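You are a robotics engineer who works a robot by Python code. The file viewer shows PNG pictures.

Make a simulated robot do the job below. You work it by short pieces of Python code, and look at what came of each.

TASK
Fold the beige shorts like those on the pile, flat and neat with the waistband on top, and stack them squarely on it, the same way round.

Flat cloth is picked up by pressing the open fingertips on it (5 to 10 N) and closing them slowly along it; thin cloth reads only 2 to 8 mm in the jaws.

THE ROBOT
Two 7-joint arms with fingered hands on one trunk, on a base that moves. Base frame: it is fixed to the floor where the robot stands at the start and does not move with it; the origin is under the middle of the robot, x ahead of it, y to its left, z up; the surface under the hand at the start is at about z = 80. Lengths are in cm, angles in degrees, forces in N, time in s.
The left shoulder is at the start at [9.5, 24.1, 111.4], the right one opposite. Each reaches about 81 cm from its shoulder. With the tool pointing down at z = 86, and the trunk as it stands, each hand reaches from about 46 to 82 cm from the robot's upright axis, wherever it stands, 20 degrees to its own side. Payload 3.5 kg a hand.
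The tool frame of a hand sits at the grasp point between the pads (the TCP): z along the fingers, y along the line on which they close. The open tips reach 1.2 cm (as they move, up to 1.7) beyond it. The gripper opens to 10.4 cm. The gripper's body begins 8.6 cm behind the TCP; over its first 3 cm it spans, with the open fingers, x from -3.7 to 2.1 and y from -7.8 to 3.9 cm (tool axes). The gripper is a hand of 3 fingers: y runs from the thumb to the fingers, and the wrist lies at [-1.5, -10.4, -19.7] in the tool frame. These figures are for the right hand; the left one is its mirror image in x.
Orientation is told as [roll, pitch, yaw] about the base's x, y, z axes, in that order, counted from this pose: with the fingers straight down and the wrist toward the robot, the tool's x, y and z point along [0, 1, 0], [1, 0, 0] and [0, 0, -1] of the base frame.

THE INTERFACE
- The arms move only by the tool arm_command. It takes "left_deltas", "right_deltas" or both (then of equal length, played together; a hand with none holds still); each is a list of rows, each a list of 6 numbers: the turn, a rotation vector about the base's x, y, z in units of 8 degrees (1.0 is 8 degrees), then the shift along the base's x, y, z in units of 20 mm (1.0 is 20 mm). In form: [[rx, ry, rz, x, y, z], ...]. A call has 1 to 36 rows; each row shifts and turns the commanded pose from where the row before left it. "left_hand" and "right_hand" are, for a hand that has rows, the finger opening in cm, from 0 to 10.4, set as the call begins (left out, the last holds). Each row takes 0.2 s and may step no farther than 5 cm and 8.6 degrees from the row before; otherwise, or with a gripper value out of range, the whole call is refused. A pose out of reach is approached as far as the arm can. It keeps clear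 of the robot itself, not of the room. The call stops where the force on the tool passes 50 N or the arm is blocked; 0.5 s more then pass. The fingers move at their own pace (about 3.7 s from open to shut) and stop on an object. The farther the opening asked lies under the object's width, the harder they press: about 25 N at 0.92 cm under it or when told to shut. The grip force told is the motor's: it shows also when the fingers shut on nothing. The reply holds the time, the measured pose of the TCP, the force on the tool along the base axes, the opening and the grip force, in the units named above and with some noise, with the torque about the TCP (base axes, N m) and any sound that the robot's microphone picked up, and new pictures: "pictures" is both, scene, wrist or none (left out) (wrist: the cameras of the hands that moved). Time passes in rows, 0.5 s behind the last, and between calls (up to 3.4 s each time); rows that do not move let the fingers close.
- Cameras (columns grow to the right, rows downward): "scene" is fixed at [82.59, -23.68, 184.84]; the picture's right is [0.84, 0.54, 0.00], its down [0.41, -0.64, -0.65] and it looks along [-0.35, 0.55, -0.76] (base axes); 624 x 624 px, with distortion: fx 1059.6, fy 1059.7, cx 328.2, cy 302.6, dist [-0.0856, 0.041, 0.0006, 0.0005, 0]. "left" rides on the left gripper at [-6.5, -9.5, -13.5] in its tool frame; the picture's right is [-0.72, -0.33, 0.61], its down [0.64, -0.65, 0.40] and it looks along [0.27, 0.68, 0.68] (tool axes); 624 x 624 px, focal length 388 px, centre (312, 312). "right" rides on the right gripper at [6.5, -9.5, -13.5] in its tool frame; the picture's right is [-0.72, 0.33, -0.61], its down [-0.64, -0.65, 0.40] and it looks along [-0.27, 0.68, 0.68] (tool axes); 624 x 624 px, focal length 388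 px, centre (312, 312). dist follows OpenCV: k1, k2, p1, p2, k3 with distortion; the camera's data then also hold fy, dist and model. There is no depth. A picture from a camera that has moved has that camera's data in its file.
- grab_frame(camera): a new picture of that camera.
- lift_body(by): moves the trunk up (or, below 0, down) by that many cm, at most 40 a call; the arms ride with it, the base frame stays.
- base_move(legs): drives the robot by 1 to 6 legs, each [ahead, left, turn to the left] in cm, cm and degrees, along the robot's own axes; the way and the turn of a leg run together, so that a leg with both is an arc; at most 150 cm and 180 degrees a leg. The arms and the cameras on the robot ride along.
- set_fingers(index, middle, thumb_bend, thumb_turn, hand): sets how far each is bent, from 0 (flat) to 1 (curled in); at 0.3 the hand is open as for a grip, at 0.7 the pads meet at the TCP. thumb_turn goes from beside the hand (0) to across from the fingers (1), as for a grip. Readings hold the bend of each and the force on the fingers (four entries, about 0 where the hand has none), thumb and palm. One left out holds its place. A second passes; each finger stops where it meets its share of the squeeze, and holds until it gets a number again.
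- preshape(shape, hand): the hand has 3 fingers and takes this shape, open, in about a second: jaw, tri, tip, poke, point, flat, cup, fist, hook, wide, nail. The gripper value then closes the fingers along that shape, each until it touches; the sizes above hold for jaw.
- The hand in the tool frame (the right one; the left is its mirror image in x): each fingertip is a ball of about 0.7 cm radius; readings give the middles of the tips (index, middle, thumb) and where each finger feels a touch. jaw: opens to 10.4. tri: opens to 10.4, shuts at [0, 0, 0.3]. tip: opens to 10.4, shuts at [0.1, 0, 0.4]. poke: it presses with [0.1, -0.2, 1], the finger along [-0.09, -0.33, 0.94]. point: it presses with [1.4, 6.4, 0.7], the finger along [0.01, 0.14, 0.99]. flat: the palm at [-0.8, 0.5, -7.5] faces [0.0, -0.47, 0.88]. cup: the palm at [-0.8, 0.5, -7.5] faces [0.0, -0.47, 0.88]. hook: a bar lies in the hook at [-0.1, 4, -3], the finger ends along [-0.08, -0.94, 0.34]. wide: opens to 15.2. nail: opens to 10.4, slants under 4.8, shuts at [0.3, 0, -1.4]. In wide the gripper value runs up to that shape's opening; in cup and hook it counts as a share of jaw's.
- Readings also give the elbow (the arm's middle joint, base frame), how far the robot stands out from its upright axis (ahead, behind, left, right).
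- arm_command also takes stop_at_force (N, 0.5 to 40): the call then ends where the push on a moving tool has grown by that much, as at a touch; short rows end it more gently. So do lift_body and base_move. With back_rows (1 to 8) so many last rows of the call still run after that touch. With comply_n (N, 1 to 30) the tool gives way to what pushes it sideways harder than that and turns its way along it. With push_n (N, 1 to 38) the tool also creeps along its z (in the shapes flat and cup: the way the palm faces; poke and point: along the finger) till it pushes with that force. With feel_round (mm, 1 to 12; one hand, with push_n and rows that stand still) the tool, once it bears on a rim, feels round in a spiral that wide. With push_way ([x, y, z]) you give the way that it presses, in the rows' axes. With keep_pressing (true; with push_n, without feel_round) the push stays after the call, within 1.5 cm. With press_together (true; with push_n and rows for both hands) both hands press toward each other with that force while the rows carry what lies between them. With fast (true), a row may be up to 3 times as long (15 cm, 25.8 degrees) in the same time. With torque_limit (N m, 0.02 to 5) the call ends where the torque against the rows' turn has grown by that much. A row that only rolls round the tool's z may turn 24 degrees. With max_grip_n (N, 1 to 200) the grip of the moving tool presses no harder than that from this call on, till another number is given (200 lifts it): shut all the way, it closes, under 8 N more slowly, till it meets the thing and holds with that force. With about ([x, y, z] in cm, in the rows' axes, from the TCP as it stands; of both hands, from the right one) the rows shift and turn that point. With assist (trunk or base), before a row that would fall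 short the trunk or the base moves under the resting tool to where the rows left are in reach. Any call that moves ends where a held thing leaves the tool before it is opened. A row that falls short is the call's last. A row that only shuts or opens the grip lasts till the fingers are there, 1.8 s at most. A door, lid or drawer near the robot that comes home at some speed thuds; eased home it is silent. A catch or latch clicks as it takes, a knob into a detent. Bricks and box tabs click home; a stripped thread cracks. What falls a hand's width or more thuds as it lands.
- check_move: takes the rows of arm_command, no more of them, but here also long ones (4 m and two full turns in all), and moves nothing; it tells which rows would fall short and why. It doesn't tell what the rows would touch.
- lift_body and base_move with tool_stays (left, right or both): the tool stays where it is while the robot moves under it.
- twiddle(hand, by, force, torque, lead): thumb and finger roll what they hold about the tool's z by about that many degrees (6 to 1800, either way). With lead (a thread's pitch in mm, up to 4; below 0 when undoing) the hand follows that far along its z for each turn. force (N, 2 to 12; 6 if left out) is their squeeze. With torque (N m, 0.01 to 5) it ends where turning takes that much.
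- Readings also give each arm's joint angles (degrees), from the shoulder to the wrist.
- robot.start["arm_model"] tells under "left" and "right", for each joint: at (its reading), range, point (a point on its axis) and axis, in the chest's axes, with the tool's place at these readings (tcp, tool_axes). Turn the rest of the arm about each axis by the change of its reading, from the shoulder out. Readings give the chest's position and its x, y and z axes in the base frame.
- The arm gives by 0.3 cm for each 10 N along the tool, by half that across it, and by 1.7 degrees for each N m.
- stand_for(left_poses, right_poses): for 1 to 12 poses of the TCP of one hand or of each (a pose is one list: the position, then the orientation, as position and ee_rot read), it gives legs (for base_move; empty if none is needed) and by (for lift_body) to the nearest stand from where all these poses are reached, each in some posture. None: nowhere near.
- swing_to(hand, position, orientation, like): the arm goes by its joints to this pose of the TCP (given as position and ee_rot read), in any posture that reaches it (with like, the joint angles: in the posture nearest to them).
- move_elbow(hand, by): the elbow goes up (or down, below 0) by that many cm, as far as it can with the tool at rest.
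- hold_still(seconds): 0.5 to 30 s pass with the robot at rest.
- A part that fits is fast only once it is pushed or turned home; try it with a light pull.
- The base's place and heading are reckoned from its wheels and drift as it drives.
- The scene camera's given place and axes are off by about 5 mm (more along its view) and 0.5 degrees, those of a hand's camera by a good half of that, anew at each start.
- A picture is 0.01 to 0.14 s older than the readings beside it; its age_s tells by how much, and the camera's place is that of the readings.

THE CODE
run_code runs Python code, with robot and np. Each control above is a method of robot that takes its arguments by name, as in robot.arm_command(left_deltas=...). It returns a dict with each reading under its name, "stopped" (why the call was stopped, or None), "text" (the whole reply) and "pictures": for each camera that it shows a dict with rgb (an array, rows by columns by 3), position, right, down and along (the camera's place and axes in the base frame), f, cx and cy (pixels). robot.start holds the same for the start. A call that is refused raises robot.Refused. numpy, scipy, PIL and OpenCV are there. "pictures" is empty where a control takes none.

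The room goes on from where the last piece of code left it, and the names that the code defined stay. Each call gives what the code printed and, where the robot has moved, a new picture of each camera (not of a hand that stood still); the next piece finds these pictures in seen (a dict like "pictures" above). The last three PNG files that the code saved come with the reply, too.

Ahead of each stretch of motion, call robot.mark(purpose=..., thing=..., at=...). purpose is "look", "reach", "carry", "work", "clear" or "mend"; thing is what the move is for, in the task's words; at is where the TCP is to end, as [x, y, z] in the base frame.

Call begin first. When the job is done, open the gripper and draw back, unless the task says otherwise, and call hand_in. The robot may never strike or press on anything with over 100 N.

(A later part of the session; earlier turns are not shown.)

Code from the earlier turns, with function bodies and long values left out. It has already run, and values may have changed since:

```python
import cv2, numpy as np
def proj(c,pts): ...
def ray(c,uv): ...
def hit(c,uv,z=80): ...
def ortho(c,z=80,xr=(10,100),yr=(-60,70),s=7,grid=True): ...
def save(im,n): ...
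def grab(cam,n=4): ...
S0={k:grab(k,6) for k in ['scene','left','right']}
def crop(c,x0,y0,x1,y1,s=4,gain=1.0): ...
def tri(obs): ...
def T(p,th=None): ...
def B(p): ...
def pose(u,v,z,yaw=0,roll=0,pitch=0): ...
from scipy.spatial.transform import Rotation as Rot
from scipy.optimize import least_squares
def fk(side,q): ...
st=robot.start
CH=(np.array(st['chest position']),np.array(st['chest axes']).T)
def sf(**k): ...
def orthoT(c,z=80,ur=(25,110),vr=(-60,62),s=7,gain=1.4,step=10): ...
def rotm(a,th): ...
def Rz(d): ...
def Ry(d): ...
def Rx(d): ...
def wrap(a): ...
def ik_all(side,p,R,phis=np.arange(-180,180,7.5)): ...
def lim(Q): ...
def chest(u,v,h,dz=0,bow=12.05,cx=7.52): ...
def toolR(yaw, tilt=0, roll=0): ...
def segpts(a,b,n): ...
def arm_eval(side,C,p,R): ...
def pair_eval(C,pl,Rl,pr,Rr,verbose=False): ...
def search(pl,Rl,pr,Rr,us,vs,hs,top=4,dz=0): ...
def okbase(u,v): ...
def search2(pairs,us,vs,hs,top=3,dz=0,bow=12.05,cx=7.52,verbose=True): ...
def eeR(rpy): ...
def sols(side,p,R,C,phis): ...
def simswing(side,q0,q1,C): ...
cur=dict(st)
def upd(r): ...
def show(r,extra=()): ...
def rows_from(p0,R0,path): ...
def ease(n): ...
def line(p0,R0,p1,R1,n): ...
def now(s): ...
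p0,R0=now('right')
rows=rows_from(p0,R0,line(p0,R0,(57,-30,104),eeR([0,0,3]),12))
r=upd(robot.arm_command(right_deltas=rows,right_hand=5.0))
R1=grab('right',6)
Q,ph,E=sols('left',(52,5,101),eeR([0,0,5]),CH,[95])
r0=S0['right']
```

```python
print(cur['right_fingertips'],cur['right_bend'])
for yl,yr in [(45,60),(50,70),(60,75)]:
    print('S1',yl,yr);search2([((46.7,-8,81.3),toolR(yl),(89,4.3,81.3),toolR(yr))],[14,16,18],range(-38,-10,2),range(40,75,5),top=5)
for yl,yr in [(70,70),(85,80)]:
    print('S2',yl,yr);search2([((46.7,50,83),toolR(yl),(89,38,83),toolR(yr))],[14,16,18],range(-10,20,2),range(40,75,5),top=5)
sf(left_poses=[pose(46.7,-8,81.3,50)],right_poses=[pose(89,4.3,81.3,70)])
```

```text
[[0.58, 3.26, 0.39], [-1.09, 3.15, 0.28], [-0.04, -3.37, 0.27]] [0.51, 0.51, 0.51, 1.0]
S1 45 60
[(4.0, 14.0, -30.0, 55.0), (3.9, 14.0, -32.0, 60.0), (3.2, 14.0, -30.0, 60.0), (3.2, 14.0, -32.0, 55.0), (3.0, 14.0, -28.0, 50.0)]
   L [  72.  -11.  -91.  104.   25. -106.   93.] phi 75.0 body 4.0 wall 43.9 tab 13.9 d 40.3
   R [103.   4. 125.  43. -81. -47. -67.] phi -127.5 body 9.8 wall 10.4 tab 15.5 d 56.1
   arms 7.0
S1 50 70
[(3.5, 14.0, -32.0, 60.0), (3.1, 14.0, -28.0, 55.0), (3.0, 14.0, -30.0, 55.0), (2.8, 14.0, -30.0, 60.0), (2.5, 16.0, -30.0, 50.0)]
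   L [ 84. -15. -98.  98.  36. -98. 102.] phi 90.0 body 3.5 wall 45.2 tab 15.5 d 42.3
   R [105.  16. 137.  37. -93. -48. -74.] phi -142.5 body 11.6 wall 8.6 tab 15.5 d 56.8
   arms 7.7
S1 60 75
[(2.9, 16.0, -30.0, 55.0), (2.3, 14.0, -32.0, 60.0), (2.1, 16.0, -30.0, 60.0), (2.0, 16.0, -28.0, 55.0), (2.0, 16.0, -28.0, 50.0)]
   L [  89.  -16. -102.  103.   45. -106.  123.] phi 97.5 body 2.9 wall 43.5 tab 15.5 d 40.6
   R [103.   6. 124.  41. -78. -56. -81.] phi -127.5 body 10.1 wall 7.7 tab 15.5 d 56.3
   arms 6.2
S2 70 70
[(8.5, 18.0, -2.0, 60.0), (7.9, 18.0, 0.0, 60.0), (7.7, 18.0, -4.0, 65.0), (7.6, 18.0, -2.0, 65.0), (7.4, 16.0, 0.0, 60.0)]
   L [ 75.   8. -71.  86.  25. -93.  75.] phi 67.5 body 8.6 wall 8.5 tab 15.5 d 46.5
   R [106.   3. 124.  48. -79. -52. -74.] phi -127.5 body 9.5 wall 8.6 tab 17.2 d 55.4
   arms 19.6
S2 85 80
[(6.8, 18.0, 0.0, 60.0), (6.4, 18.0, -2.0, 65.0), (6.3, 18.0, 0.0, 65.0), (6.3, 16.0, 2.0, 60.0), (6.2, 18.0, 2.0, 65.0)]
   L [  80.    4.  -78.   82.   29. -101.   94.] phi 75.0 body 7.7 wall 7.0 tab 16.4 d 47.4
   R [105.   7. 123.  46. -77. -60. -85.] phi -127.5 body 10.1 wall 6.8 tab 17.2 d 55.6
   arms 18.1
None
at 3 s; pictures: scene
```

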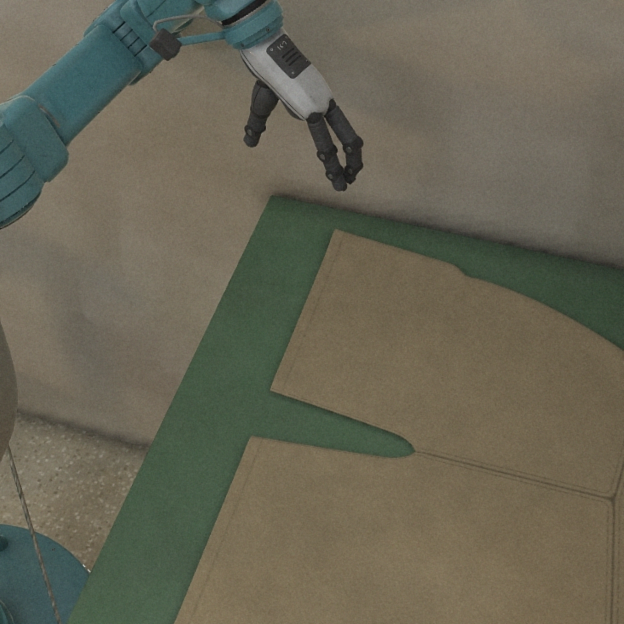

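```python
tp=(46,-2,98);ty=-10
Q,ph,E=sols('left',tp,eeR([0,0,ty]),CH,[92]);print(Q);simswing('left',cur['left_joint angles'],Q[0],CH)
robot.mark(purpose='reach',thing='beige shorts',at=list(tp))
r=upd(robot.swing_to(hand='left',position=list(tp),orientation=[0,0,ty],like=[float(x) for x in Q[0]]));show(r)
def base_uvh():
    x,y,h=cur['robot x, y, heading'];p=T([x,y,0]);return p[0],p[1],h-16.2
def virt(p,R,stand):
    "table-frame pose as seen from a planned stand -> base-frame pose with the same relation to the present stand"
    u,v,h=stand;pr=Rz(-h)@(np.array(p,float)-[u,v,0]);Rr=Rz(-h)@R
    x,y,hh=cur['robot x, y, heading'];return Rz(hh)@pr+[x,y,0],Rz(hh)@Rr
def tb(p,R): return B(p),Rz(16.2)@R
def chk(pl,pr):
    k={}
    if pl: k['left_deltas']=rows_from(*now('left'),pl)
    if pr: k['right_deltas']=rows_from(*now('right'),pr)
    print('\n'.join(l for l in robot.check_move(**k)['text'].split('\n') if 'fingertips' not in l))
for S in [(15,-29,55),(14,-31,55),(16,-30,50),(14,-31,60)]:
    print(S)
    chk([virt((46.7,-8,z),toolR(45),S) for z in (88,80.8,90)],[virt((89,4.3,z),toolR(60),S) for z in (88,80.8,90)])
```

```text
[[ 102.89319509   13.90185396  -78.17489411  116.43150476   58.53366798
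  -100.17465525   86.2154172 ]]
0.0 tcp [ 45.  35. 109.] elbow [ 19.  51. 109.] wrist [ 35.  39. 129.] z [ 0.  0. -1.]
0.12 tcp [ 45.  36. 104.] elbow [ 18.  50. 104.] wrist [ 37.  42. 123.] z [-0.  -0.2 -1. ]
0.25 tcp [47. 32. 98.] elbow [20. 47. 98.] wrist [ 40.  42. 117.] z [-0.  -0.5 -0.9]
0.38 tcp [49. 24. 95.] elbow [24. 43. 94.] wrist [ 44.  38. 112.] z [-0.1 -0.6 -0.8]
0.5 tcp [51. 14. 95.] elbow [30. 38. 92.] wrist [ 48.  29. 111.] z [-0.2 -0.7 -0.7]
0.62 tcp [50.  3. 97.] elbow [37. 33. 93.] wrist [ 50.  18. 113.] z [-0.3 -0.6 -0.7]
0.75 tcp [47. -6. 99.] elbow [42. 27. 97.] wrist [ 47.   7. 117.] z [-0.3 -0.5 -0.8]
0.88 tcp [ 44. -12.  99.] elbow [ 45.  21. 104.] wrist [ 41.  -2. 119.] z [-0.2 -0.3 -0.9]
1.0 tcp [ 44. -15.  98.] elbow [ 46.  16. 112.] wrist [ 35.  -9. 118.] z [ 0. -0. -1.]
t 8.1 stopped None base [-0.05, -0.21, -0.3] chest [7.51, 0.01, 111.8]
  left uvz [ 43.63 -14.71  98.02] rot [0.0, -0.1, -10.2] F [-0.7, -0.1, -0.2] gap 10.37 grip 0.1 elbow [ 45.9  16.3 111.2] q [100.5, 13.5, -75.9, 116.6, 56.8, -102.3, 84.7]
  right uvz [ 46.34 -44.68 104.01] rot [0.0, 0.0, 2.9] F [0.0, 0.6, 0.4] gap 4.9 grip 0.1 elbow [ 11.1 -54.3 116.1] q [117.7, 61.2, -86.5, 104.9, -102.7, 76.9, -137.8]
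(15, -29, 55)
right hand would fall short: row 1, 2, 3 (row 1: joint 7 at its end (1 is at the shoulder); short by 1.4 cm and 0.0 degrees; another posture of the arm reaches the last pose; with assist the robot looks for a place from which the rows are in reach)
(14, -31, 55)
right hand would fall short: row 1, 2, 3 (row 1: joint 7 at its end (1 is at the shoulder); short by 3.1 cm and 0.0 degrees; another posture of the arm reaches the last pose; with assist the robot looks for a place from which the rows are in reach)
(16, -30, 50)
right hand would fall short: row 1, 2, 3 (row 1: joint 7 at its end (1 is at the shoulder); short by 1.6 cm and 1.0 degrees; another posture of the arm reaches the last pose; with assist the robot looks for a place from which the rows are in reach)
(14, -31, 60)
right hand would fall short: row 1, 2, 3 (row 1: joint 7 at its end (1 is at the shoulder); short by 2.2 cm and 0.0 degrees; another posture of the arm reaches the last pose; with assist the robot looks for a place from which the rows are in reach)
at 8 s; pictures: scene, left
```

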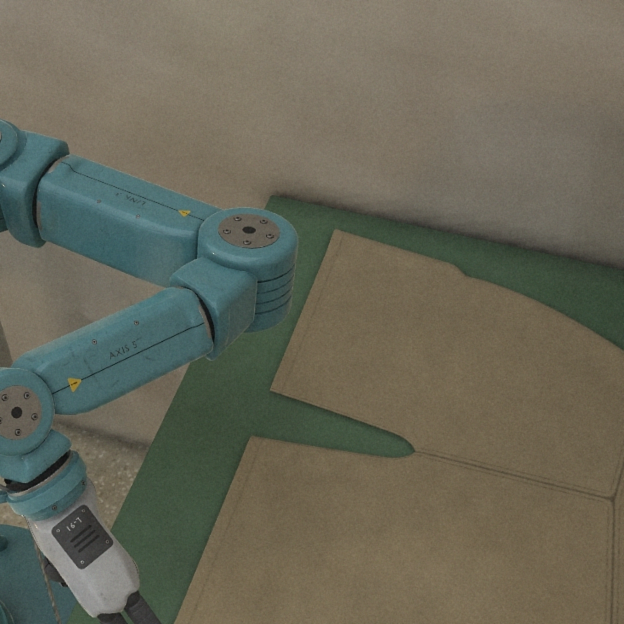

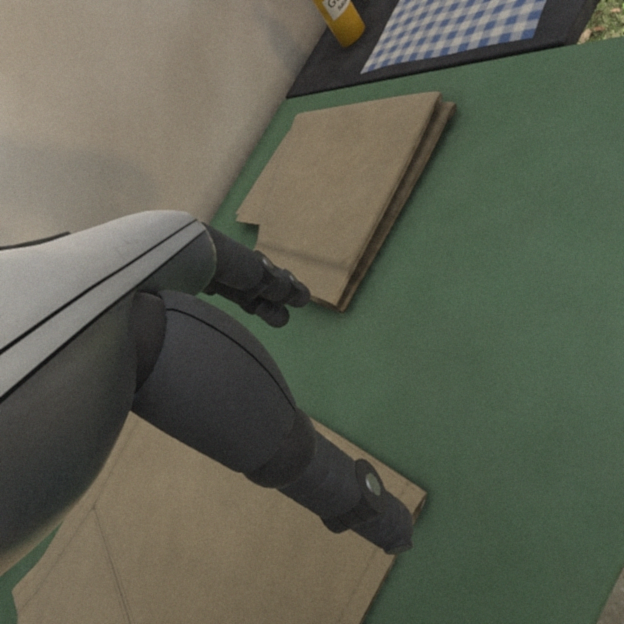

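```python
L1=grab('left',6)
def listsol(side,p,R,S,phis):
    C=chest(*S);r=ik_all(side,C[1].T@(np.array(p,float)-C[0]),C[1].T@R,np.array(phis,float))
    if r is None: print('none');return
    Q,E,W,ph,_=r;ok=(np.abs(Q[:,1])<90)
    for q,e,a in zip(Q[ok],E[ok],ph[ok]):
        if (q[5]>0)==(side=='right'): print(side,a,q.round(0),'elbow',(C[1]@e+C[0]).round(0),'lim',lim(q).round(0))
for y in (50,60,70):
    print(y);listsol('right',(89,4.3,81),toolR(y),(15,-29,55),[45,75,90,105,120,135,150])
for S in [(15,-29,55),(15,-29,60),(15,-27,55)]:
  for y in (45,50,55):
    print(S,y)
    chk([virt((46.7,-8,z),toolR(45),S) for z in (88,80.8,90)],[virt((89,4.3,z),toolR(y),S) for z in (88,80.8,90)])
```

```text
50
right 45.0 [  67.   37.  -34.   56. -136.   61. -172.] elbow [ 66. -27.  99.] lim -0.0
right 75.0 [  80.   45.  -70.   56. -116.   50. -162.] elbow [ 69. -28. 104.] lim 10.0
right 90.0 [  90.   46.  -90.   56. -105.   43. -159.] elbow [ 69. -28. 107.] lim 13.0
right 105.0 [  99.   45. -110.   56.  -93.   36. -157.] elbow [ 69. -27. 109.] lim 15.0
right 120.0 [ 108.   42. -129.   56.  -80.   28. -158.] elbow [ 69. -26. 112.] lim 14.0
right 135.0 [ 113.   37. -146.   56.  -61.   21. -163.] elbow [ 68. -24. 114.] lim 1.0
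right 150.0 [ 117.   31. -162.   56.  -33.   16. -179.] elbow [ 67. -22. 116.] lim -15.0
60
right 45.0 [  68.   37.  -34.   51. -127.   60.  172.] elbow [ 67. -27. 100.] lim -0.0
right 75.0 [  81.   45.  -70.   51. -104.   48.  179.] elbow [ 69. -28. 104.] lim -7.0
right 90.0 [  90.   46.  -90.   51.  -91.   41. -179.] elbow [ 69. -28. 107.] lim -7.0
right 105.0 [  99.   45. -110.   51.  -77.   34.  180.] elbow [ 69. -27. 109.] lim -8.0
right 120.0 [ 106.   42. -129.   51.  -60.   28.  175.] elbow [ 69. -26. 111.] lim -3.0
right 135.0 [ 112.   37. -146.   51.  -37.   23.  165.] elbow [ 68. -24. 113.] lim 1.0
right 150.0 [ 115.   32. -161.   51.   -8.   21.  148.] elbow [ 67. -22. 115.] lim -14.0
70
right 45.0 [  72.   36.  -36.   44. -117.   60.  155.] elbow [ 67. -26. 101.] lim 17.0
right 75.0 [ 83.  43. -71.  44. -91.  49. 159.] elbow [ 68. -27. 104.] lim 13.0
right 90.0 [ 90.  44. -90.  44. -77.  43. 158.] elbow [ 69. -27. 106.] lim 14.0
right 105.0 [  97.   43. -109.   44.  -60.   37.  155.] elbow [ 69. -26. 108.] lim 17.0
right 120.0 [ 104.   40. -127.   44.  -41.   33.  148.] elbow [ 69. -25. 110.] lim 20.0
right 135.0 [ 108.   36. -144.   44.  -19.   30.  139.] elbow [ 68. -24. 112.] lim 3.0
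right 150.0 [ 111.   32. -160.   44.    5.   29.  127.] elbow [ 67. -22. 113.] lim -13.0
(15, -29, 55) 45
every row is in reach
(15, -29, 55) 50
every row is in reach
(15, -29, 55) 55
every row is in reach
(15, -29, 60) 45
every row is in reach
(15, -29, 60) 50
every row is in reach
(15, -29, 60) 55
every row is in reach
(15, -27, 55) 45
every row is in reach
(15, -27, 55) 50
every row is in reach
(15, -27, 55) 55
every row is in reach
at 8 s; pictures: scene
```

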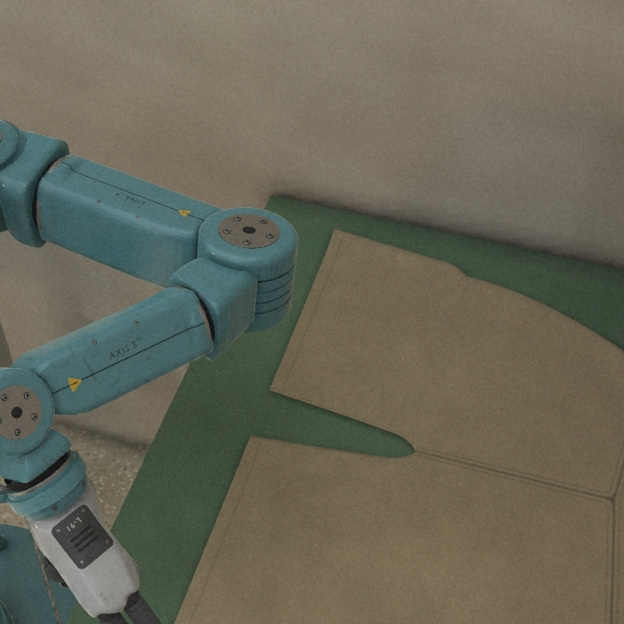

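```python
S1=(16.5,-27,58)
def simswingT(side,q0,q1,C):
    for t in np.linspace(0,1,9):
        q=np.array(q0)*(1-t)+np.array(q1)*t;p,R,pts=fk(side,q)
        w=lambda x:(C[1]@x+C[0]).round(0)
        print(round(t,2),'tcp',w(p),'elbow',w(pts[3]),'wrist',w(pts[5]),'z',(C[1]@R)[:,2].round(1))
C1=chest(*S1)
Q,ph,E=sols('right',(85,2,92),toolR(80),C1,[60,75]);print(Q.round(0));simswingT('right',cur['right_joint angles'],Q[0],C1)
Q,ph,E=sols('right',(88.5,4.3,81),toolR(85),C1,[45,60,75,90]);print(Q.round(0),E.round(0))
for S in [S1,(16.5,-26,58),(16.5,-27,55)]:
    chk([virt((46.7,-8,88),toolR(50),S),virt((46.7,-8,80.8),toolR(50),S),virt((47,-5,93),toolR(50),S),virt((47.2,6,104),toolR(55),S)],None)
```

```text
[[ 72.  61. -44.  78.  80. -70. -14.]
 [ 89.  66. -71.  78.  91. -60. -13.]]
0.0 tcp [ 72.   5. 104.] elbow [ 72. -31. 116.] wrist [ 68.  -4. 124.] z [ 0. -0. -1.]
0.12 tcp [ 63.  11. 108.] elbow [ 72. -31. 115.] wrist [ 70.  -4. 123.] z [-0.6  0.3 -0.8]
0.25 tcp [ 60.  14. 117.] elbow [ 72. -31. 113.] wrist [ 72.  -4. 122.] z [-0.9  0.5 -0.1]
0.38 tcp [ 66.  16. 126.] elbow [ 72. -31. 112.] wrist [ 74.  -4. 121.] z [-0.6  0.6  0.5]
0.5 tcp [ 78.  15. 129.] elbow [ 72. -31. 110.] wrist [ 76.  -5. 119.] z [0.  0.6 0.8]
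0.62 tcp [ 90.  13. 124.] elbow [ 72. -31. 109.] wrist [ 78.  -5. 118.] z [0.7 0.5 0.5]
0.75 tcp [ 96.  10. 112.] elbow [ 72. -31. 108.] wrist [ 81.  -6. 116.] z [ 0.9  0.3 -0.1]
0.88 tcp [94.  6. 99.] elbow [ 72. -32. 106.] wrist [ 83.  -7. 114.] z [ 0.6  0.1 -0.8]
1.0 tcp [85.  2. 92.] elbow [ 72. -32. 105.] wrist [ 85.  -9. 112.] z [ 0. -0. -1.]
[[ 64.  44. -30.  52.  73. -66. -39.]
 [ 70.  49. -47.  52.  85. -60. -38.]
 [ 79.  53. -67.  52.  99. -53. -38.]
 [ 89.  54. -89.  52. 114. -46. -41.]] [[ 69. -26. 100.]
 [ 70. -27. 102.]
 [ 71. -27. 104.]
 [ 72. -27. 107.]]
every row is in reach
left hand would fall short: row 2 (row 2: the arm would meet the robot's body; short by 4.1 cm and 0.0 degrees; another posture of the arm reaches the last pose; with assist the robot looks for a place from which the rows are in reach)
every row is in reach
at 8 s; pictures: scene
```

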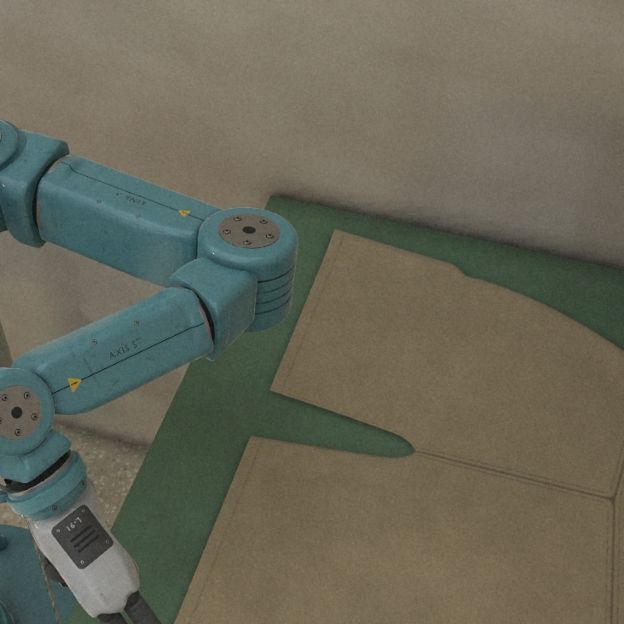

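```python
def leg_to(S,frm=None):
    u,v,h=frm or base_uvh();d=Rz(-h)@np.array([S[0]-u,S[1]-v,0]);dh=S[2]-h;a=np.radians(dh)
    k=1 if abs(a)<1e-4 else (a/2)/np.sin(a/2)
    d=k*(Rz(-dh/2)@d);return [float(d[0]),float(d[1]),float(dh)]
def ride(side,S):
    u,v,h=base_uvh();p=Rz(S[2]-h)@(T(cur[side+'_position'])-[u,v,0])+[S[0],S[1],0];return p
def fl(p): return [round(float(x),1) for x in p]
S1=(15.5,-28,56);leg=leg_to(S1);print(leg)
robot.mark(purpose='reach',thing='beige shorts',at=fl(B(ride('right',S1))))
r=upd(robot.base_move(legs=[leg]));show(r);print(base_uvh(),r['stands out'])
```

```text
[5.6604716411092415, -33.65045406052059, 72.5]
t 11.8 stopped None base [22.57, -21.7, 71.7] chest [25.03, -14.99, 111.8]
  left uvz [43.35  9.17 98.  ] rot [-0.1, -0.1, 61.4] F [-0.3, -0.5, 0.1] gap 10.37 grip 0.1 elbow [ 14.7  21.  111.2] q [100.4, 13.5, -75.9, 116.6, 56.8, -102.2, 84.7]
  right uvz [ 72.65   2.29 104.01] rot [0.0, 0.0, 74.5] F [0.3, 0.5, 0.5] gap 4.9 grip 0.0 elbow [ 70.7 -34.2 116.1] q [117.7, 61.3, -86.5, 104.9, -102.7, 76.8, -137.8]
  cut short leg 1
(np.float64(15.619721484677331), np.float64(-27.13520224249507), 55.5) [64.0, 24.0, 35.0, 56.0]
at 12 s; pictures: scene, right, left
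```

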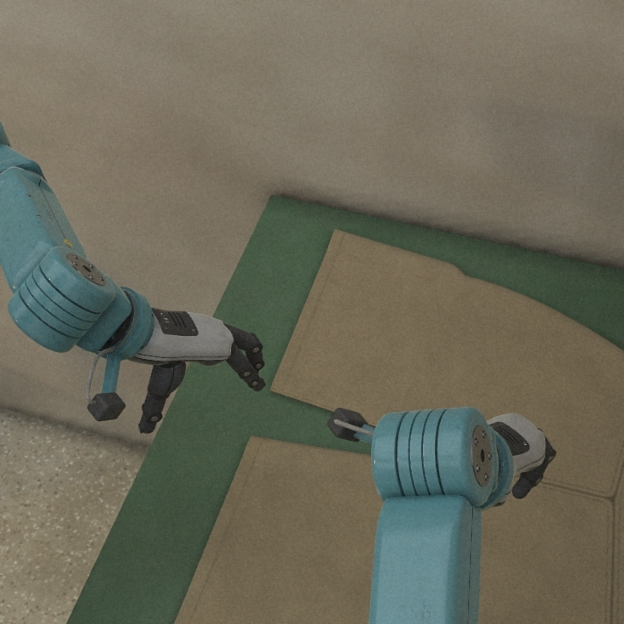

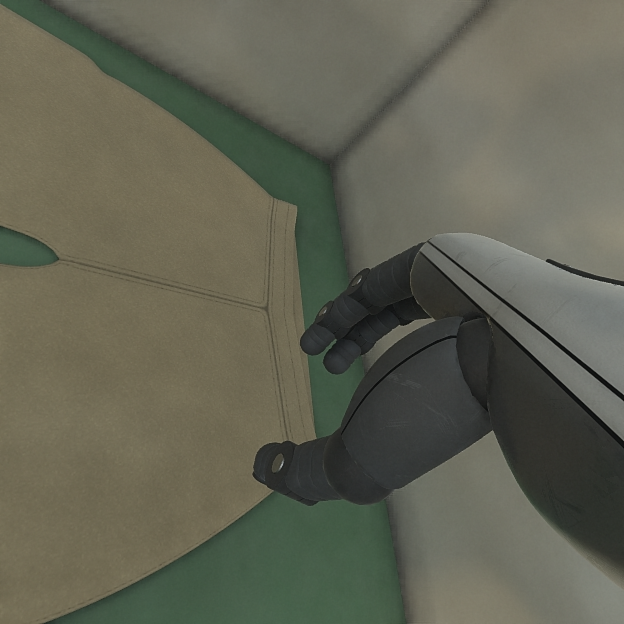

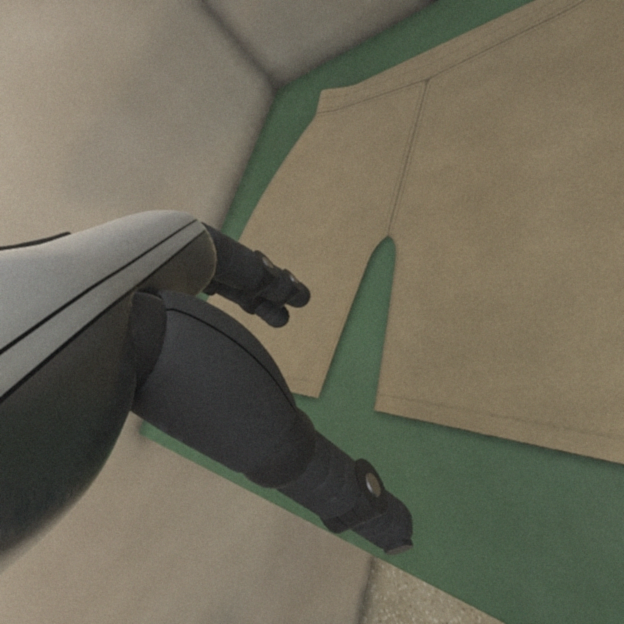

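```python
print(r['text'])
R2=grab('right',6);L2=grab('left',6);SC2=grab('scene',4)
save(orthoT(R2,80.3,(30,105),(-15,60),12,step=5,gain=1.7),'a.png')
save(orthoT(L2,80.3,(30,105),(-15,60),12,step=5,gain=1.5),'b.png')
```

```text
time: 11.8
left_position: [39.07, 20.9, 98.0]
left_ee_rot: [-0.1, -0.1, 61.4]
left_force: [-0.3, -0.5, 0.1]
left_wrist_torque: [0.06, -0.01, -0.01]
left_finger_gap: 10.37
left_grip_force: 0.1
left_shape: jaw
left_bend: [0.3, 0.3, 0.3, 0.97]
left_finger forces: [0.1, 0.1, 0.0, 0.0, 0.0, 0.0]
left_fingertips: [[-0.55, 5.84, 0.32], [1.09, 5.96, 0.41], [-0.01, -5.82, 0.2]]
left_joint angles: [100.4, 13.5, -75.9, 116.6, 56.8, -102.2, 84.7]
left_elbow: [8.2, 24.3, 111.2]
right_position: [69.13, 22.47, 104.01]
right_ee_rot: [0.0, 0.0, 74.5]
right_force: [0.3, 0.5, 0.5]
right_wrist_torque: [-0.08, 0.04, 0.01]
right_finger_gap: 4.9
right_grip_force: 0.0
right_shape: jaw
right_bend: [0.51, 0.51, 0.51, 1.0]
right_finger forces: [0.0, 0.0, 0.0, 0.1, 0.0, 0.0]
right_fingertips: [[0.58, 3.26, 0.39], [-1.09, 3.15, 0.28], [-0.04, -3.37, 0.27]]
right_joint angles: [117.7, 61.3, -86.5, 104.9, -102.7, 76.8, -137.8]
right_elbow: [77.4, -13.1, 116.1]
trunk travel left (down, up): [-21.2, 54.2]
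robot x, y, heading: [22.57, -21.7, 71.7]
stands out: [64.0, 24.0, 35.0, 56.0]
chest position: [25.03, -14.99, 111.8]
chest axes: [[0.3087, 0.928, -0.2086], [-0.9489, 0.3157, -0.0002], [0.0657, 0.198, 0.978]]
cut short: leg 1
at 12 s; pictures: a.png, b.png
```

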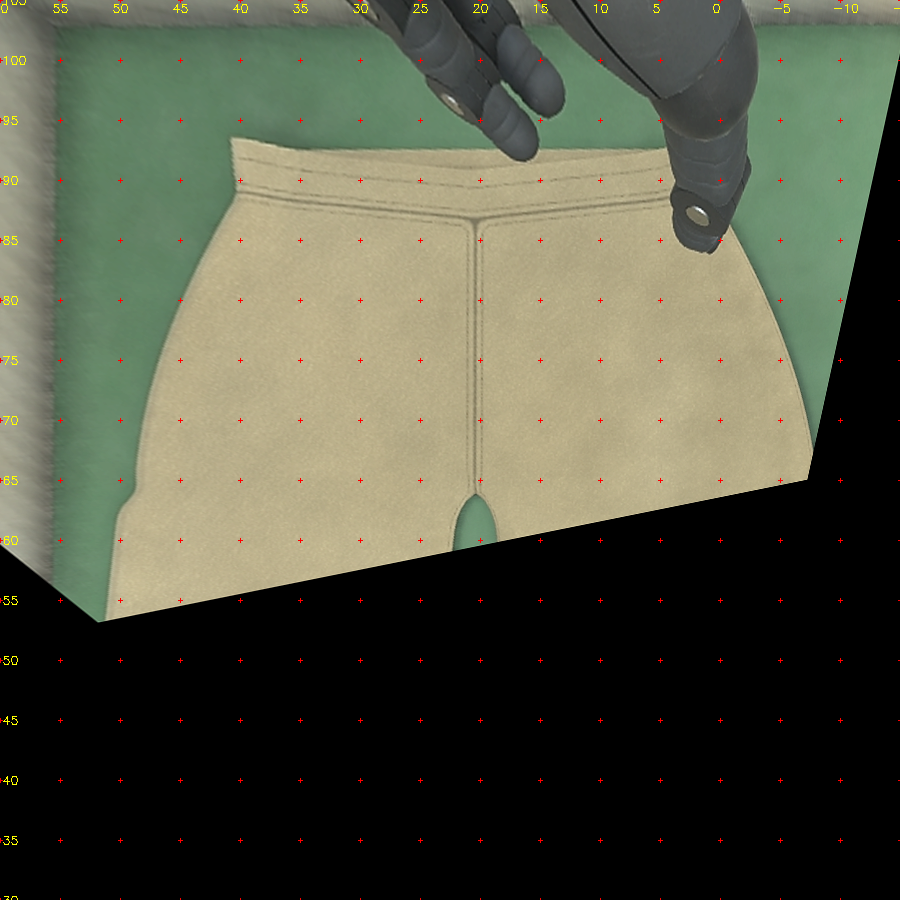

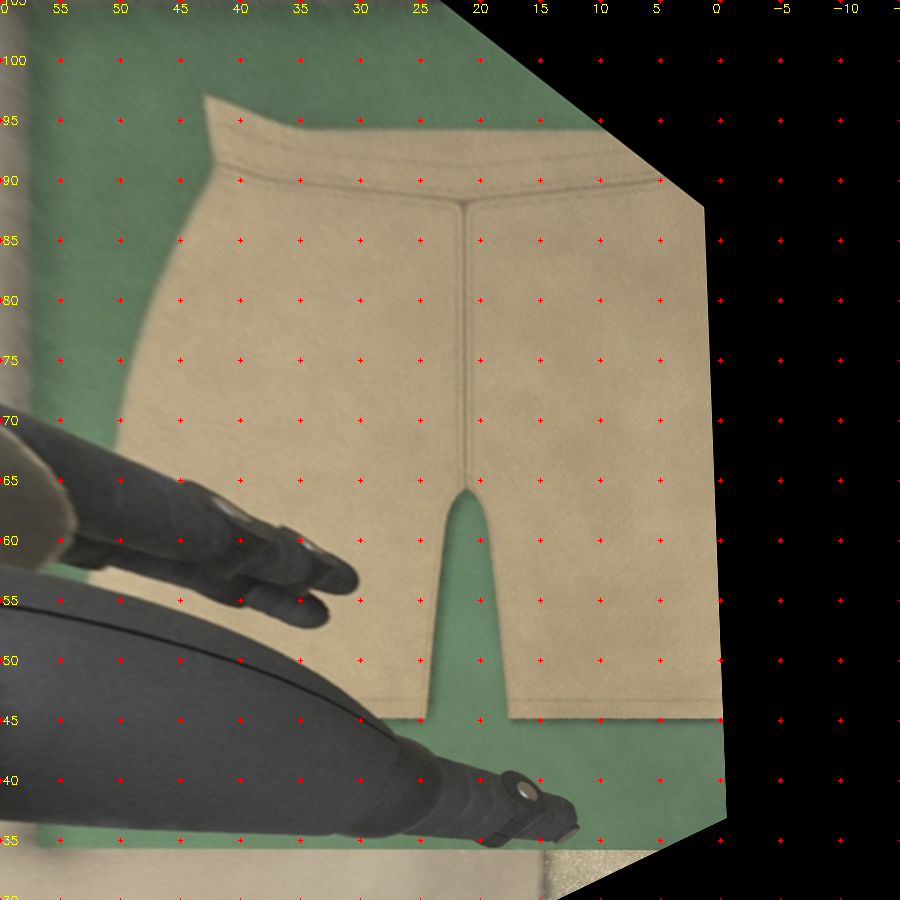

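```python
def chestT():
    return T(cur['chest position']),Rz(-16.2)@np.array(cur['chest axes']).T
Ct=chestT()
tp=(83,1,92)
Q,ph,E=sols('right',tp,toolR(78),Ct,[65]);print(Q.round(0));simswingT('right',cur['right_joint angles'],Q[0],Ct)
robot.mark(purpose='reach',thing='beige shorts',at=fl(B(tp)))
r=upd(robot.swing_to(hand='right',position=[float(x) for x in B(tp)],orientation=[0,0,78+16.2],like=[float(x) for x in Q[0]]));show(r)
R3=grab('right',6)
save(orthoT(R3,80.5,(70,105),(-10,30),22,step=5,gain=1.7),'a.png')
```

```text
[[ 78.  60. -53.  81.  80. -67.  -8.]]
0.0 tcp [ 73.   2. 104.] elbow [ 71. -34. 116.] wrist [ 68.  -7. 124.] z [ 0.  0. -1.]
0.12 tcp [ 64.   8. 107.] elbow [ 71. -34. 115.] wrist [ 70.  -7. 123.] z [-0.6  0.3 -0.8]
0.25 tcp [ 61.  12. 116.] elbow [ 71. -34. 114.] wrist [ 72.  -7. 122.] z [-0.9  0.5 -0.2]
0.38 tcp [ 65.  13. 125.] elbow [ 71. -34. 112.] wrist [ 74.  -7. 120.] z [-0.6  0.6  0.5]
0.5 tcp [ 76.  13. 128.] elbow [ 71. -34. 111.] wrist [ 75.  -7. 119.] z [0.  0.6 0.8]
0.62 tcp [ 88.  11. 123.] elbow [ 71. -34. 110.] wrist [ 77.  -7. 117.] z [0.7 0.5 0.5]
0.75 tcp [ 94.   8. 112.] elbow [ 71. -34. 109.] wrist [ 79.  -8. 116.] z [ 0.9  0.3 -0.1]
0.88 tcp [ 91.   5. 100.] elbow [ 71. -34. 107.] wrist [ 81.  -9. 114.] z [ 0.6  0.2 -0.8]
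1.0 tcp [83.  1. 92.] elbow [ 71. -34. 106.] wrist [ 82. -10. 112.] z [ 0. -0. -1.]
t 16.1 stopped None base [22.59, -21.71, 71.7] chest [25.07, -15.02, 111.82]
  left uvz [43.36  9.15 98.01] rot [-0.1, -0.1, 61.4] F [0.1, -0.3, -0.1] gap 10.37 grip 0.1 elbow [ 14.7  21.  111.2] q [100.4, 13.5, -75.9, 116.6, 56.7, -102.2, 84.7]
  right uvz [82.98  0.94 91.98] rot [0.2, 0.0, 94.3] F [-0.1, 0.4, 0.4] gap 4.9 grip 0.0 elbow [ 70.5 -34.2 105.6] q [76.4, 59.6, -50.5, 80.7, 79.7, -67.6, -8.3]
at 16 s; pictures: scene, right, a.png
```

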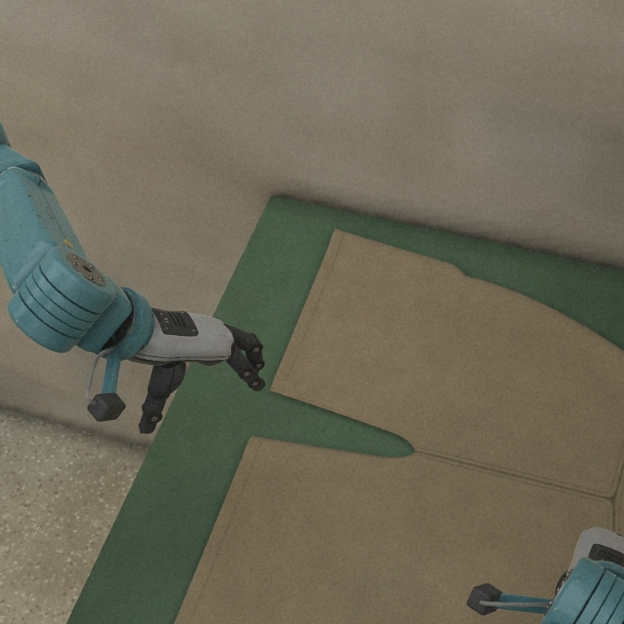

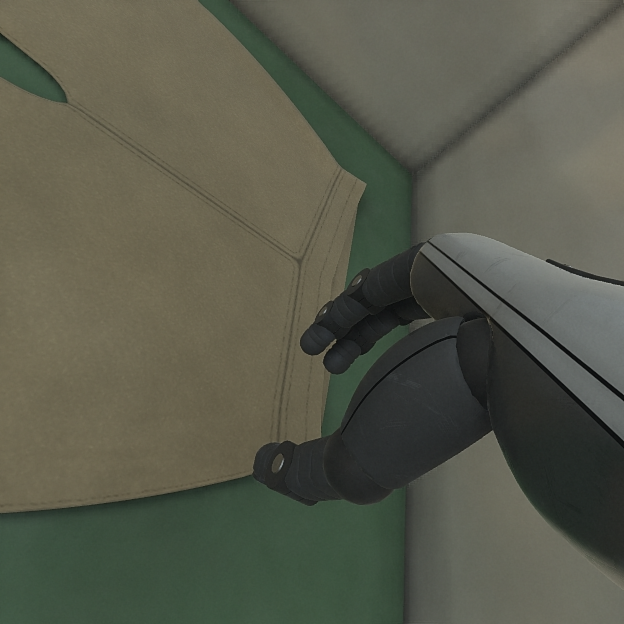

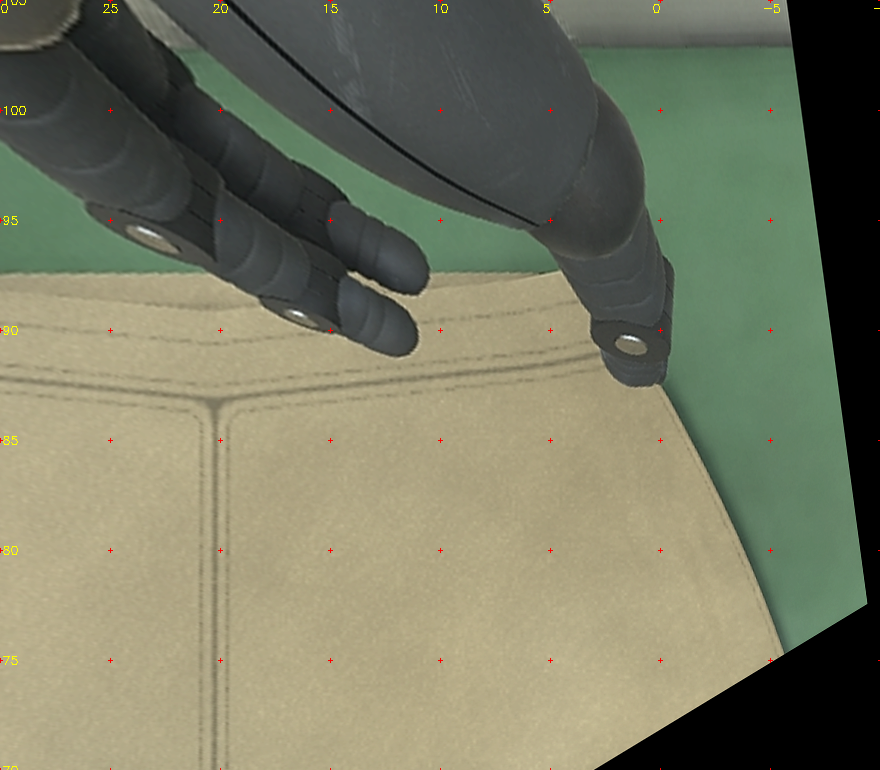

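```python
def tips_overlay(c,side,state,box,s=6):
    p=np.array(state[side+'_position']);R=eeR(state[side+'_ee_rot']);im=crop(c,*box,s,2.2).copy()
    for t in state[side+'_fingertips']:
        w=p+R@np.array(t);uv=proj(c,w);d=(w-c['position'])@c['along']
        cv2.circle(im,(int((uv[0]-box[0]+.5)*s),int((uv[1]-box[1]+.5)*s)),int(0.7*c['f']/d*s),(255,0,0),1);print(side,uv.round(1))
    return im
save(tips_overlay(R3,'right',cur,(230,300,390,520),4),'a.png')
save(tips_overlay(L2,'left',cur,(240,260,440,580),3),'b.png')
```

```text
right [311.3 332.7]
right [335.2 353.8]
right [269.1 457.8]
left [298.6 302.4]
left [278.4 320.5]
left [387.3 525.4]
at 16 s; pictures: a.png, b.png
```

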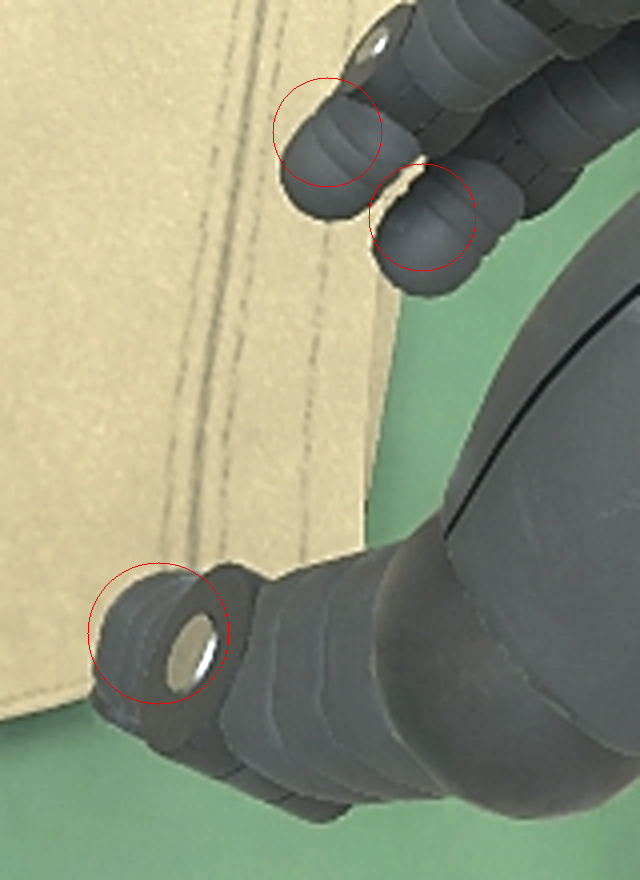

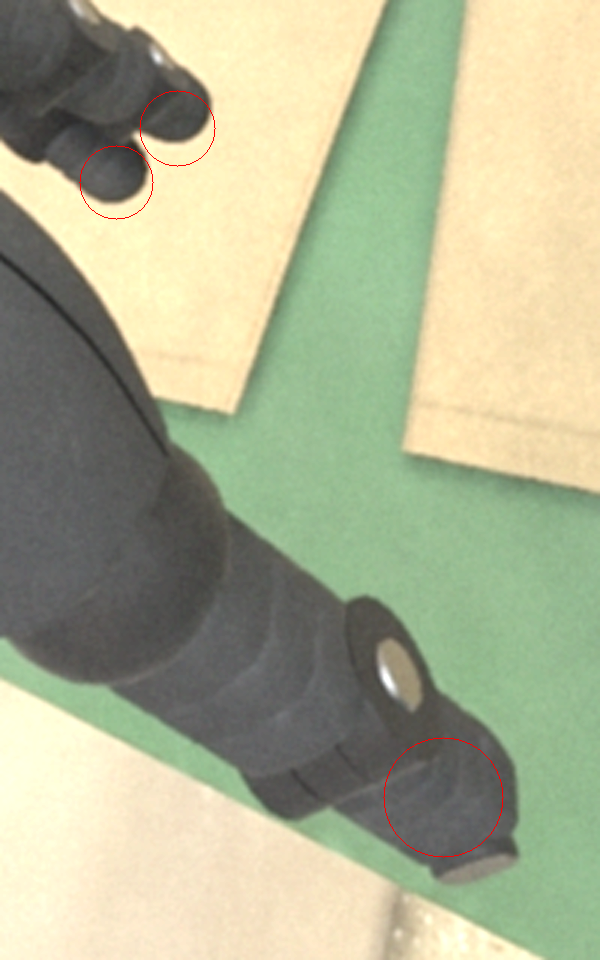

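```python
def px(c,u,v,z): return proj(c,B([u,v,z]))
sc,l0,r0=S0['scene'],S0['left'],S0['right']
OBS=[] # cam name, cam, stand, landmark, uv
def ob(n,c,sd,lm,uv): OBS.append((n,c,sd,lm,np.array(uv,float)))
for lm,u,v in [('crotch',63.0,21.08),('Lin',44.08,24.42),('Rin',44.08,17.67),('Lout',43.83,53.17),('junc',86.0,21.25),('tNL',33.17,56.9)]: ob('scene',sc,0,lm,px(sc,u,v,80.4))
for lm,u,v in [('Rout',44.17,-10.9),('junc',85.25,21.0),('Rseam',87.75,1.33)]: ob('right',r0,0,lm,px(r0,u,v,80.4))
for lm,uv in [('crotch',(445,277)),('Lin',(580,385)),('Lout',(392,616)),('junc',(342,226)),('Rseam',(399,125.5))]: ob('left',l0,0,lm,uv)
ob('left',L1,0,'Rout',(427,495))
for lm,a,b in [('pW',(290.2,285),(57.5,77.5)),('pH1',(324.4,261),(152,84)),('pH2',(329.4,257.6),(164,86)),('towel',(428,484),(273.5,400.5))]:
    ob('right',r0,0,lm,a);ob('right',R1,0,lm,b)
ob('right',R1,0,'pFN',(228.5,317.5));ob('left',L1,0,'pFN',(439,92))
ob('right',R1,0,'pFF',(274.5,177));ob('left',L1,0,'pFF',(296,114))
ob('left',L1,0,'pH1',(236,219.5))
ob('right',R1,0,'tFR',(314,171));ob('left',L1,0,'tFR',(286,98))
for lm,u,v in [('crotch',63.9,20.33),('junc',86.6,20.42),('Lseam',88.9,40.33),('Lcor',93.5,40.75)]: ob('right',R2,1,lm,px(R2,u,v,80.3))
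for lm,u,v in [('crotch',64.25,21.1),('junc',88.1,21.33),('Lin',45.17,24.42),('Rin',45.17,17.58),('Lseam',91.4,42.17),('Lcor',97.1,43.0)]: ob('left',L2,1,lm,px(L2,u,v,80.3))
ob('right',R3,1,'junc',px(R3,86.7,20.23,80.5));ob('right',R3,1,'crotch',(67.5,102));ob('right',R3,1,'Lcor',(366,184.5))
TIPS=[('right',R3,B(T(cur['right_position']))+eeR(cur['right_ee_rot'])@np.array(cur['right_fingertips'][i]),uv) for i,uv in [(0,(312.5,341.5)),(1,(336.5,360.5))]]
TIPS+=[('left',L2,np.array(cur['left_position'])+eeR(cur['left_ee_rot'])@np.array(cur['left_fingertips'][i]),uv) for i,uv in [(0,(297.5,295)),(1,(276.5,315.5))]]
def corr(c,e):
    M=np.stack([c['right'],c['down'],c['along']],1);c=dict(c)
    c['position']=c['position']+M@e[:3];M=M@Rot.from_rotvec(e[3:],degrees=True).as_matrix()
    c['right'],c['down'],c['along']=M[:,0],M[:,1],M[:,2];return c
LM=sorted({o[3] for o in OBS});NC={'scene':0,'left':1,'right':2}
def odo(p,d,ctr): return Rz(d[2])@(p-ctr)+ctr+np.array([d[0],d[1],0])
ctr1=np.array([22.6,-21.7,0])
def res(x):
    E=x[:18].reshape(3,6);d=x[18:21];X=x[21:].reshape(-1,3);o=[]
    for n,c,sd,lm,uv in OBS:
        p=X[LM.index(lm)]
        if sd: p=odo(p,d,ctr1)
        o+=list((proj(corr(c,E[NC[n]]),p)-uv)/1.0)
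    for n,c,p,uv in TIPS: o+=list((proj(corr(c,E[NC[n]]),p)-uv)/3)
    o+=list(E[0]/[.5,.5,1,.5,.5,.5])+list((E[1:]/.3).ravel())+list(d/2)
    return np.array(o)
X0=[hit(*[(o[1],o[4]) for o in OBS if o[3]==lm][0],80.5) for lm in LM]
x0=np.concatenate([np.zeros(21),np.ravel(X0)])
f=lambda x:np.concatenate([res(x),[(x[21+3*LM.index('tNL')+2]-x[21+3*LM.index('tFR')+2])/.2]])
sol=least_squares(f,x0,loss='soft_l1');x=sol.x
CE=dict(zip(NC,x[:18].reshape(3,6)));D1=x[18:21];XL=dict(zip(LM,x[21:].reshape(-1,3)))
for k in CE: print(k,CE[k].round(2))
print('odo',D1.round(2))
for k in LM: print(k,T(XL[k]).round(2),'now',T(odo(XL[k],D1,ctr1)).round(2))
rr=res(x);print([(o[0][0],o[3],np.hypot(*rr[2*i:2*i+2]).round(1)) for i,o in enumerate(OBS) if np.hypot(*rr[2*i:2*i+2])>1.2]);print((rr[2*len(OBS):2*len(OBS)+8]*3).round(1))
```

```text
scene [ 0.08 -0.07  1.    0.04  0.09  0.01]
left [ 0.02  0.18  0.42 -0.31  0.03  0.49]
right [-0.11 -0.35 -0.39  0.14  0.07  0.13]
odo [ 0.43 -0.31 -0.27]
Lcor [91.73 40.37 81.88] now [92.37 39.58 81.88]
Lin [44.3  25.01 80.18] now [44.87 24.45 80.18]
Lout [44.18 52.93 80.84] now [44.88 52.37 80.84]
Lseam [87.34 40.36 81.54] now [87.98 39.6  81.54]
Rin [44.29 18.12 80.37] now [44.83 17.56 80.37]
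Rout [ 44.28 -10.3   81.2 ] now [ 44.69 -10.86  81.2 ]
Rseam [89.17  1.74 80.  ] now [89.63  0.97 80.  ]
crotch [63.06 21.63 80.21] now [63.61 20.99 80.21]
junc [85.97 21.64 80.35] now [86.52 20.89 80.35]
pFF [ 89.63 -46.44  82.66] now [ 89.87 -47.21  82.66]
pFN [ 62.84 -46.97  82.69] now [ 63.07 -47.61  82.69]
pH1 [ 90.18 -26.68  82.17] now [ 90.5  -27.45  82.17]
pH2 [ 91.87 -27.8   81.98] now [ 92.2  -28.58  81.98]
pW [ 79.85 -20.07  82.69] now [ 80.21 -20.79  82.69]
tFR [103.11 -54.09  79.58] now [103.31 -54.93  79.58]
tNL [33.18 57.93 79.58] now [33.91 57.43 79.58]
towel [ 57.47 -56.47  79.68] now [ 57.66 -57.08  79.68]
[('l', 'junc', np.float64(1.9)), ('l', 'Rseam', np.float64(1.5)), ('r', 'Lcor', np.float64(1.4))]
[ 0.5 -1.4 -0.1  0.   0.1  1.8  0.6  0.1]
at 16 s; pictures: none, as the robot has not moved
```

```python
def G(cam,n=5): return corr(grab(cam,n),CE[cam])
def nowT(s): 
    p,R=now(s);return T(p),Rz(-16.2)@R
def through(side,way,n,smooth=True):
    "way: list of table-frame (p,R); smooth path from the present pose, n rows"
    from scipy.interpolate import PchipInterpolator
    from scipy.spatial.transform import Slerp
    p0,R0=nowT(side);P_=np.array([p0]+[w[0] for w in way],float);Rs=Rot.from_matrix([R0]+[w[1] for w in way])
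    seg=np.linalg.norm(np.diff(P_,axis=0),axis=1)+1e-3;s=np.r_[0,np.cumsum(seg)];s/=s[-1]
    f=PchipInterpolator(s,P_);sl=Slerp(s,Rs);ts=np.clip(ease(n),0,1)
    return [tb(f(t),sl(t).as_matrix()) for t in ts]
def go(pl=None,pr=None,check=True,**k):
    a={}
    if pl: a['left_deltas']=rows_from(*now('left'),pl)
    if pr: a['right_deltas']=rows_from(*now('right'),pr)
    if check:
        t=robot.check_move(**a)['text']
        if 'every row is in reach' not in t: print(t);raise RuntimeError('not in reach')
    r=upd(robot.arm_command(**a,**k));show(r);return r
gl=np.array([47.4,-8.1]);gr=np.array([89.6,4.6])
pl=through('left',[((47,-4,90),toolR(52)),((*gl,84.5),toolR(50))],11)
pr=through('right',[((*gr,84.5),toolR(85))],11)
chk(pl+[tb((*gl,80.3),toolR(50))],pr+[tb((*gr,80.3),toolR(85))])
robot.mark(purpose='reach',thing='beige shorts',at=fl(B([*gl,81])))
r=go(pl,pr,left_hand=4.5,right_hand=4.5)
R4=G('right');L4=G('left')
def marks(im,side,ur,vr,s):
    p,R=nowT(side)
    for t in cur[side+'_fingertips']:
        w=p+R@np.array(t);cv2.circle(im,(int((vr[1]-w[1])*s),int((ur[1]-w[0])*s)),int(.7*s),(0,0,255),1)
    return im
save(marks(orthoT(R4,81,(78,100),(-8,16),35,step=2,gain=1.7),'right',(78,100),(-8,16),35),'a.png')
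save(marks(orthoT(L4,80.8,(36,58),(-20,4),35,step=2,gain=1.5),'left',(36,58),(-20,4),35),'b.png')
```

```text
every row is in reach
t 18.8 stopped None base [22.59, -21.71, 71.7] chest [25.06, -15.03, 111.88]
  left uvz [47.35 -8.09 84.44] rot [0.3, 0.0, 66.3] F [-0.1, 0.2, -0.2] gap 4.45 grip 0.0 elbow [ 26.2   9.4 104.3] q [87.9, -17.4, -96.7, 104.5, 42.5, -107.1, 111.6]
  right uvz [89.63  4.68 84.55] rot [-0.2, -0.3, 101.0] F [0.1, -0.4, 0.8] gap 4.52 grip 0.0 elbow [ 68.7 -24.  104.6] q [81.5, 39.9, -49.7, 36.0, 84.5, -64.0, -45.0]
at 19 s; pictures: scene, right, left, a.png, b.png
```

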